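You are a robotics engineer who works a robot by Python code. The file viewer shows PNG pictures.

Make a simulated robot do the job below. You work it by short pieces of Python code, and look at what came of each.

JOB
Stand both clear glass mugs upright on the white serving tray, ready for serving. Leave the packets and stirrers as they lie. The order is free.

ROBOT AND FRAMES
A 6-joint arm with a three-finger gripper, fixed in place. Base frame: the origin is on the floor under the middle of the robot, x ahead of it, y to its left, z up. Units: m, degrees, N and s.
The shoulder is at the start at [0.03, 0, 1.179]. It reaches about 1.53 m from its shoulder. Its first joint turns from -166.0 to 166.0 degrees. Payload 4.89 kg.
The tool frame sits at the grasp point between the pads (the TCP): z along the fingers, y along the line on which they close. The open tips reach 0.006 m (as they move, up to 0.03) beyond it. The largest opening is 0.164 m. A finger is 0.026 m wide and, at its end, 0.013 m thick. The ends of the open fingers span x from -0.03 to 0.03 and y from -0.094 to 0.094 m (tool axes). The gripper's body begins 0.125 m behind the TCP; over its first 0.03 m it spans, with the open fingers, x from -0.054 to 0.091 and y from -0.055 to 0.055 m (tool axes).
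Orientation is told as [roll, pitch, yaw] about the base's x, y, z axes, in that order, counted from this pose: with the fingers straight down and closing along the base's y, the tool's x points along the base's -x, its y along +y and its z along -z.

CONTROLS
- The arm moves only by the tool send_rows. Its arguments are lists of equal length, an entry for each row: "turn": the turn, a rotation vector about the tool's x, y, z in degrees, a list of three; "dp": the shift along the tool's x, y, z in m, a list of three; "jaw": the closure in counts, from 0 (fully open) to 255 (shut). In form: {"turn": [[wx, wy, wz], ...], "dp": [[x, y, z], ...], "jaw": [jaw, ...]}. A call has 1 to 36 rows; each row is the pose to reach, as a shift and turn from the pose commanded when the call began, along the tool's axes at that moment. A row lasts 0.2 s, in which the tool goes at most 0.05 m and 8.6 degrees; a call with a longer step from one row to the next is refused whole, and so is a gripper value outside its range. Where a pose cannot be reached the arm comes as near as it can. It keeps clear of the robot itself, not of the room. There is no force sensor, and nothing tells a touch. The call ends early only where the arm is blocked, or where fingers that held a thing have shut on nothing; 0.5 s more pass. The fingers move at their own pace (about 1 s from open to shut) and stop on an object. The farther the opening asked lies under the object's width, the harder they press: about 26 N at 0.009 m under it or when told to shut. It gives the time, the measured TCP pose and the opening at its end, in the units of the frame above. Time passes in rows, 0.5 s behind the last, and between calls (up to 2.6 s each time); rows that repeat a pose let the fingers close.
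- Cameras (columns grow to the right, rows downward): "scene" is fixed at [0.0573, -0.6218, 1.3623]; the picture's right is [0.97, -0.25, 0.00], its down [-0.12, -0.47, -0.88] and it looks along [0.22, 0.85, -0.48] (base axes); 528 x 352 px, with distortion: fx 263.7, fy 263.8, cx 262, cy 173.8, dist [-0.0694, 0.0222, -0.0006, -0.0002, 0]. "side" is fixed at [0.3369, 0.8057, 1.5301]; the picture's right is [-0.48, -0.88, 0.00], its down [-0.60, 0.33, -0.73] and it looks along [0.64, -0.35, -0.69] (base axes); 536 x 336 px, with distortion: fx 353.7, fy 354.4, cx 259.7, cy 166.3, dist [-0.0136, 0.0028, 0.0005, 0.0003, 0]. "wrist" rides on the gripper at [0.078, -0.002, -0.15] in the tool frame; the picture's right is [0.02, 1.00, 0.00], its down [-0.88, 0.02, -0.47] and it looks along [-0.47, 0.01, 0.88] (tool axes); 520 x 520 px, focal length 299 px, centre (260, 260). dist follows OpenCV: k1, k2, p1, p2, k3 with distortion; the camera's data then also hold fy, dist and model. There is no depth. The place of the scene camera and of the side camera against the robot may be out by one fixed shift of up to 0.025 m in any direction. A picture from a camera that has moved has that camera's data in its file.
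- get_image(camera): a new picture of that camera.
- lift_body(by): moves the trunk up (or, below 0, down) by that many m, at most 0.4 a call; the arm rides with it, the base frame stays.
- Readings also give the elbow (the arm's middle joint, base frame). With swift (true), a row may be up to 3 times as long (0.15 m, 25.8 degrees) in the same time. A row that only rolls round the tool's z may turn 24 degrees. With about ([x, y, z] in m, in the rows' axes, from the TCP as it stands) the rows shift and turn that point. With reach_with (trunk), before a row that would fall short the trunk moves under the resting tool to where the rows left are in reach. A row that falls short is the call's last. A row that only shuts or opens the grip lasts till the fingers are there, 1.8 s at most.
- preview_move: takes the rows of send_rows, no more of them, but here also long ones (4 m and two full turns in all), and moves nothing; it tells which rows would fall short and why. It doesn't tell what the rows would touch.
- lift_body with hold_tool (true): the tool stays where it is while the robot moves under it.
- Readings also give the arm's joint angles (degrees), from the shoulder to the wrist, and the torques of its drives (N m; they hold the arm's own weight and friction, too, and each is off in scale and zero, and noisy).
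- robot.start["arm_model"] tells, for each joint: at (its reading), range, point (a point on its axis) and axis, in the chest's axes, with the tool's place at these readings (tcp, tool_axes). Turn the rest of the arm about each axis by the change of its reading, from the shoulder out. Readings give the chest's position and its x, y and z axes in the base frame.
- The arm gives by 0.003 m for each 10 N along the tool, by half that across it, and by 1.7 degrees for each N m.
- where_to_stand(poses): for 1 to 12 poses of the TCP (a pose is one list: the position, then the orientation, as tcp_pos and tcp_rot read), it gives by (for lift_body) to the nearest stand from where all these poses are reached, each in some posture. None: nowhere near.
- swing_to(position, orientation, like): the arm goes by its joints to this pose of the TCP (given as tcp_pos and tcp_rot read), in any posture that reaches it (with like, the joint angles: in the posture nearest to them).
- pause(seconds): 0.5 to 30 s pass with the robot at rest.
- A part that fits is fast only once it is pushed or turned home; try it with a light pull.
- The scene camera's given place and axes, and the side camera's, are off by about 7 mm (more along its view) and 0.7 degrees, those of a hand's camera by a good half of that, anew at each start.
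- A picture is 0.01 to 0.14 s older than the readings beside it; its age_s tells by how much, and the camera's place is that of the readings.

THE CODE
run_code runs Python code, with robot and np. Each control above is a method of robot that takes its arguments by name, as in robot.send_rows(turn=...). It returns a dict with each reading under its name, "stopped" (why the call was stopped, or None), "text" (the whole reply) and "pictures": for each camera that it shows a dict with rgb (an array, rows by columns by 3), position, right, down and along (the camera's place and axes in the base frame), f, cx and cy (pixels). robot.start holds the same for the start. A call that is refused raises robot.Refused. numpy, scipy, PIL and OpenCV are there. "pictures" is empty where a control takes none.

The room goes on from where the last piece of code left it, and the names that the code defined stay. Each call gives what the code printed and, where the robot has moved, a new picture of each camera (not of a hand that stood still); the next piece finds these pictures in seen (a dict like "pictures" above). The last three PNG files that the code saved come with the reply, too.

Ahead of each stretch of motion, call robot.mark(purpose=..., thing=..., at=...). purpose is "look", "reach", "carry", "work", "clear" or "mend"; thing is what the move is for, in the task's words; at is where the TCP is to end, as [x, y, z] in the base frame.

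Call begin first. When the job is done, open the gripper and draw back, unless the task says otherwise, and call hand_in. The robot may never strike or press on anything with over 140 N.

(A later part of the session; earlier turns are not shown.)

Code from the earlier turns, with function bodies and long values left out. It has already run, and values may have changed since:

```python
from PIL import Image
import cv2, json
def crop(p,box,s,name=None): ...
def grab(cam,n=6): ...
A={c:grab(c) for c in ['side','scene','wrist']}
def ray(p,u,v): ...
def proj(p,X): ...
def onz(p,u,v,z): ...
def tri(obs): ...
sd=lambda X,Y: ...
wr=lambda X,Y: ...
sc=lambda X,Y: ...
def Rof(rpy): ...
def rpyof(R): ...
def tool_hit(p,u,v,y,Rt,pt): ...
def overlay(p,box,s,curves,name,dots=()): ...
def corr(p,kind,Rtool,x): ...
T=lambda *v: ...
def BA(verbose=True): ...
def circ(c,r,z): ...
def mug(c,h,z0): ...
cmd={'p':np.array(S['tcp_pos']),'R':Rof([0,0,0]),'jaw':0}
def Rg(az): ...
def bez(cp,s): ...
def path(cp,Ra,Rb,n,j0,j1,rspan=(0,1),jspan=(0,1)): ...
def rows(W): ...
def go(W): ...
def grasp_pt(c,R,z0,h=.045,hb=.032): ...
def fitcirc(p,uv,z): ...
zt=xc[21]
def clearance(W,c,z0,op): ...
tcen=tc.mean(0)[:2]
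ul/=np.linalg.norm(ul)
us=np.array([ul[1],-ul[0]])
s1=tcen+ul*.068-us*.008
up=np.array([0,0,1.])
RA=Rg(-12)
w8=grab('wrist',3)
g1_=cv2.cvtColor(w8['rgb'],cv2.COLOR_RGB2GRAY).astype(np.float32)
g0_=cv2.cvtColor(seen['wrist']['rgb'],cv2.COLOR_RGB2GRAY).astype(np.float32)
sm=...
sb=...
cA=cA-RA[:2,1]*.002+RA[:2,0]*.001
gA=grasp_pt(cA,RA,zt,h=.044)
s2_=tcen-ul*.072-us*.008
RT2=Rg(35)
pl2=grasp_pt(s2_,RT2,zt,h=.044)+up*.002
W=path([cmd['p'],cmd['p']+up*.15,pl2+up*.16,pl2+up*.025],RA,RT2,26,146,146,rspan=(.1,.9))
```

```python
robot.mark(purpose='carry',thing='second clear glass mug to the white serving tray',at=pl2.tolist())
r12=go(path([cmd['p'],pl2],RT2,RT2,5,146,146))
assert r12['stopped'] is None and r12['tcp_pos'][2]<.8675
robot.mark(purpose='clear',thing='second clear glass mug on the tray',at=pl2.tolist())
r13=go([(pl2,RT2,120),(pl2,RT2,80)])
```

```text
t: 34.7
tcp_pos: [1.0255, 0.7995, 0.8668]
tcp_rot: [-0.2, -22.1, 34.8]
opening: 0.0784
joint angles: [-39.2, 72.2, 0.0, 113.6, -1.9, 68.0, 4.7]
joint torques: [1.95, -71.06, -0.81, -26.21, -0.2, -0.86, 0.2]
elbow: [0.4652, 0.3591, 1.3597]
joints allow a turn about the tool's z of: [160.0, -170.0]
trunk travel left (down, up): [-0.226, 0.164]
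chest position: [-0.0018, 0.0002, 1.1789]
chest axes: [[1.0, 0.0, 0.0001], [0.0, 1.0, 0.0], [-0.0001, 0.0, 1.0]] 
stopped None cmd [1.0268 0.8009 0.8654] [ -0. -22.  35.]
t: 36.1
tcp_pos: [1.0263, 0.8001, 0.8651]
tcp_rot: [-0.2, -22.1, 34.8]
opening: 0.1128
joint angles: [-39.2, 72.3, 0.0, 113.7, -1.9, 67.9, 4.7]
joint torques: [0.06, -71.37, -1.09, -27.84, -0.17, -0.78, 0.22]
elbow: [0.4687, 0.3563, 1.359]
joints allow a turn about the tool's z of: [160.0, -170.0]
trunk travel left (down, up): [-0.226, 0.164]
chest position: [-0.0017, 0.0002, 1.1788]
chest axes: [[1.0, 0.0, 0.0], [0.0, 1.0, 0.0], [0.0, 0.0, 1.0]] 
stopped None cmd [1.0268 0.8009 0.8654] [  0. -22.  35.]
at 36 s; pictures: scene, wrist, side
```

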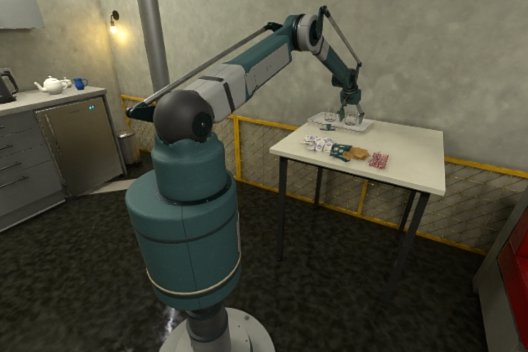

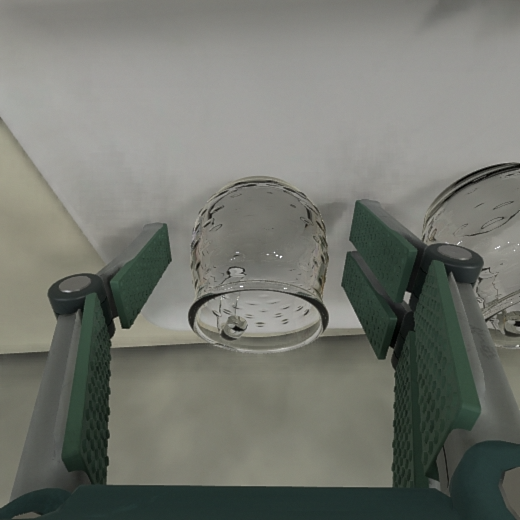

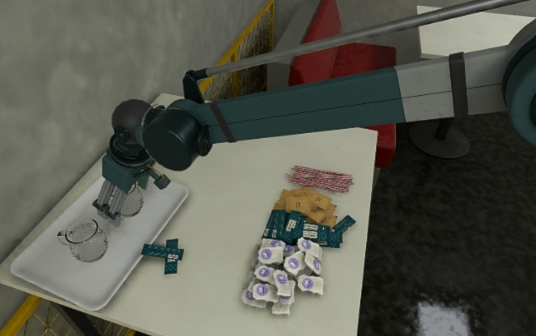

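```python
out2=cmd['p']-RT2[:,2]*.24
robot.mark(purpose='clear',thing='clear glass mugs on the tray',at=out2.tolist())
r14=go(path([cmd['p'],out2],RT2,RT2,11,80,0,jspan=(.5,1)))
F={c:grab(c,4) for c in ['side','scene','wrist']}
Image.fromarray(np.vstack([crop(A['side'],(0,85,400,336),3),crop(F['side'],(0,85,400,336),3)])).save('a.png')
crop(F['scene'],(290,85,410,175),9,'b.png')
d=np.abs(A['side']['rgb'].astype(float)-F['side']['rgb']).max(2)
Image.fromarray(np.clip(d*4,0,255).astype(np.uint8)).resize((1072,672)).save('c.png')
```

```text
t: 38.8
tcp_pos: [0.9536, 0.7491, 1.0909]
tcp_rot: [0.3, -21.9, 34.8]
opening: 0.1624
joint angles: [-39.4, 51.4, 0.0, 109.7, -1.5, 68.1, 4.8]
joint torques: [0.21, -64.66, -1.94, -28.45, -0.03, -0.83, 0.18]
elbow: [0.3891, 0.2923, 1.5513]
joints allow a turn about the tool's z of: [160.0, -170.0]
trunk travel left (down, up): [-0.226, 0.164]
chest position: [-0.0017, 0.0002, 1.1788]
chest axes: [[1.0, 0.0, 0.0], [0.0, 1.0, 0.0], [0.0, 0.0, 1.0]] 
stopped None cmd [0.9532 0.7493 1.0879] [ -0. -22.  35.]
at 39 s; pictures: scene, wrist, side, a.png, b.png, c.png
```

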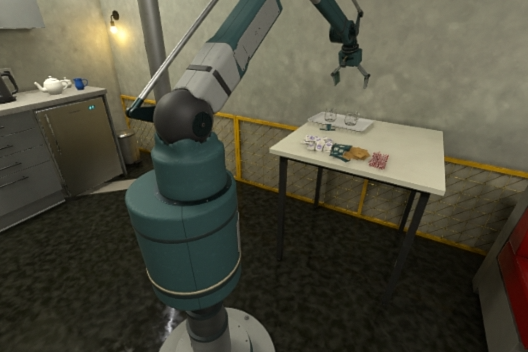

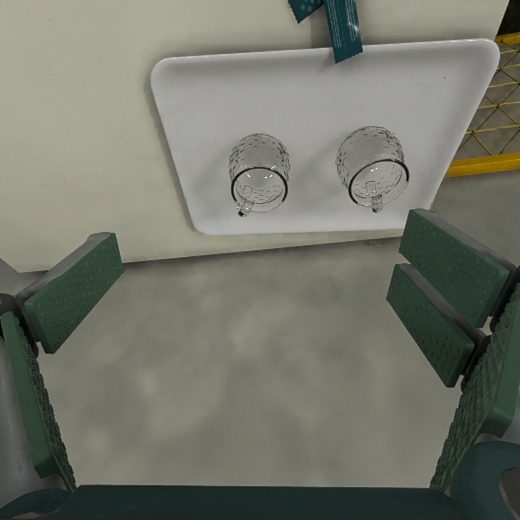

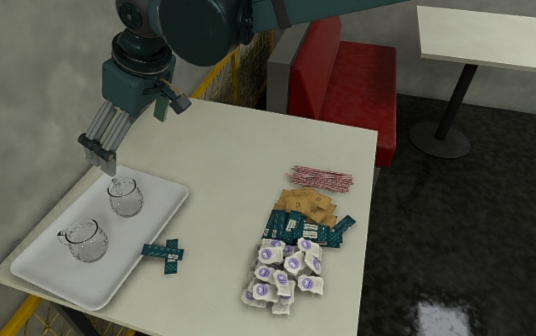

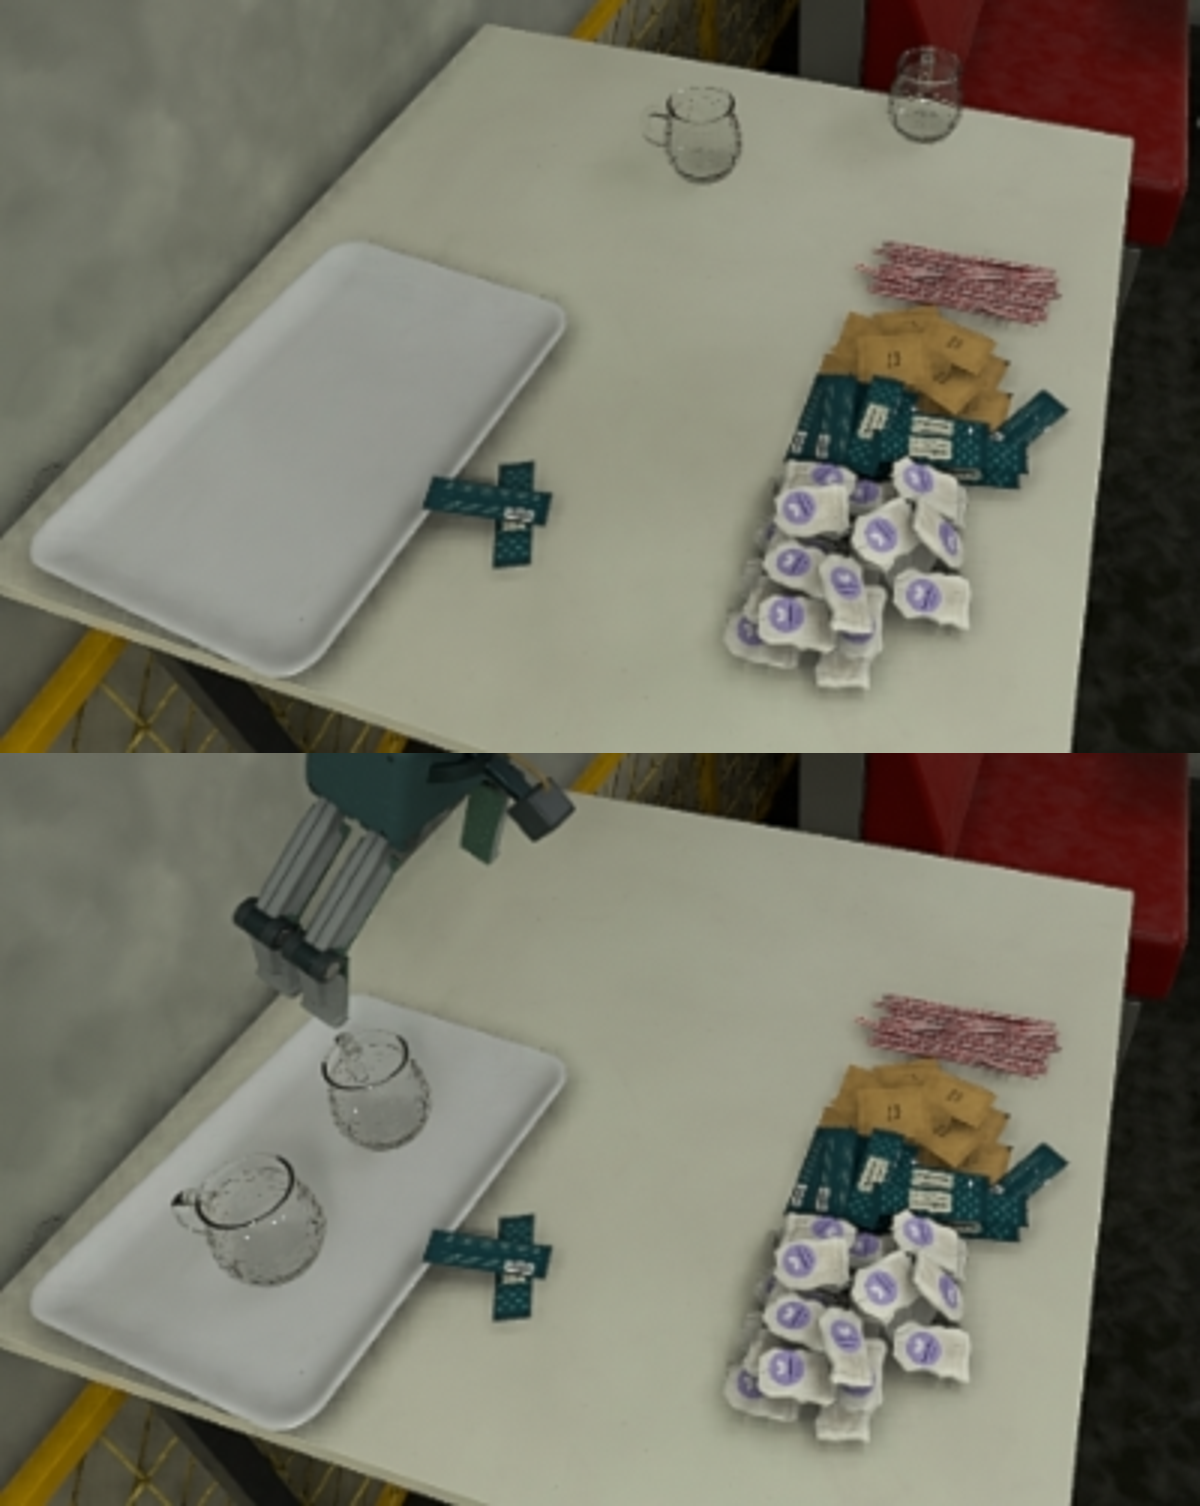

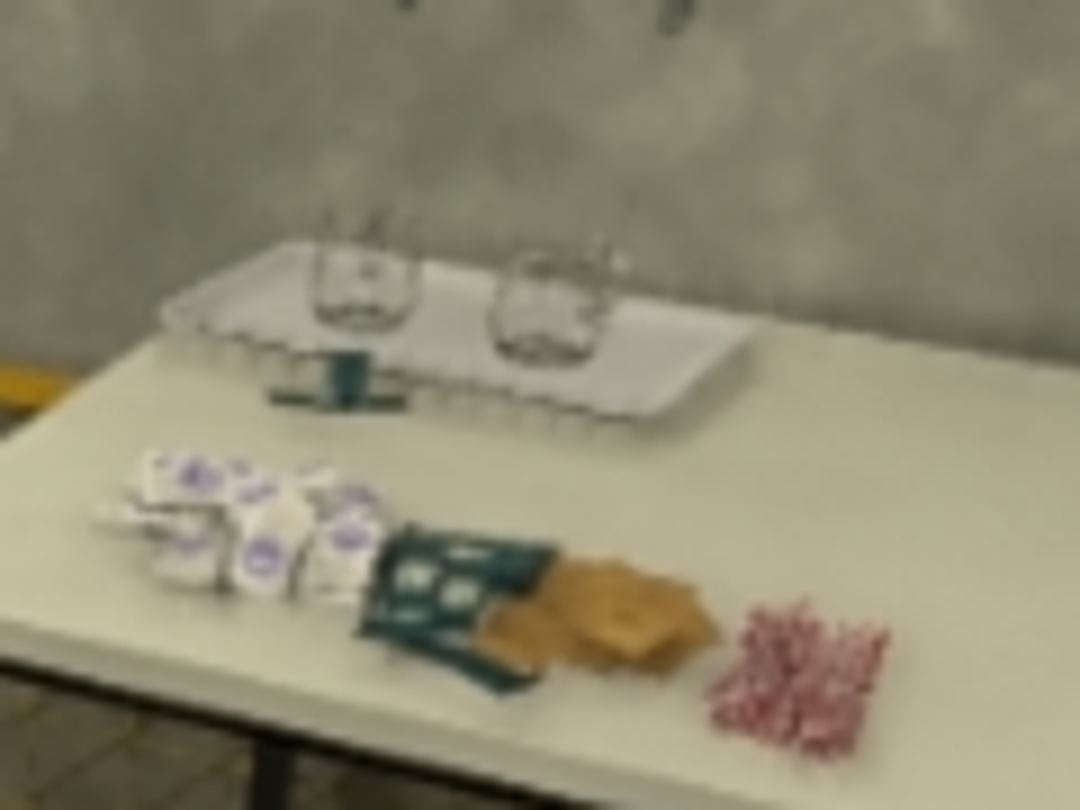

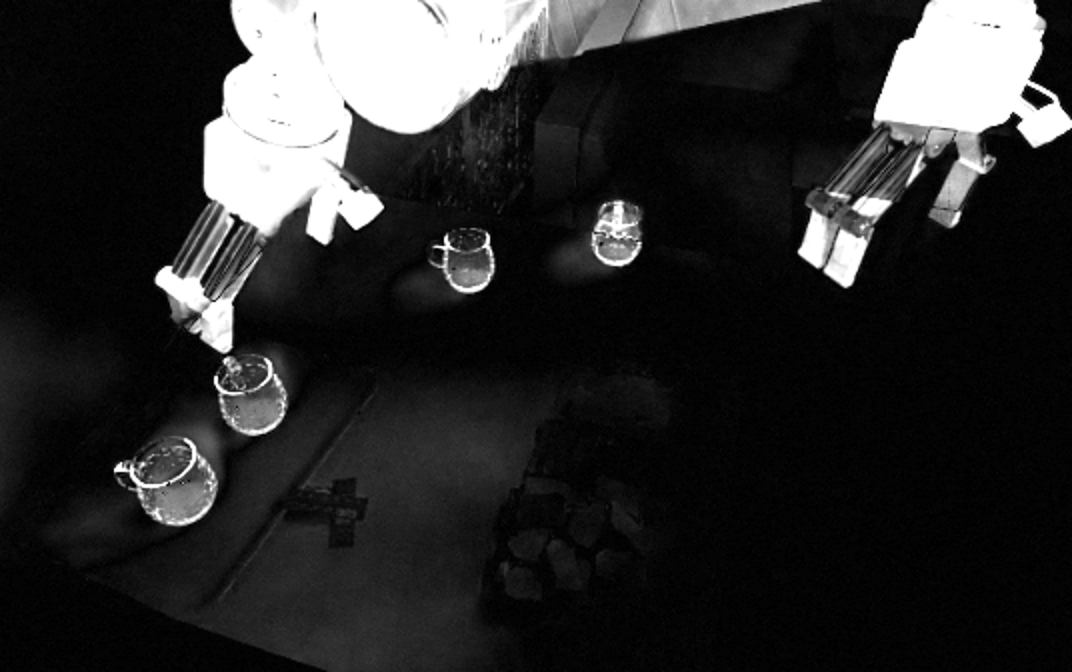

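Request:
hand_in()

```text
Handed in.
```

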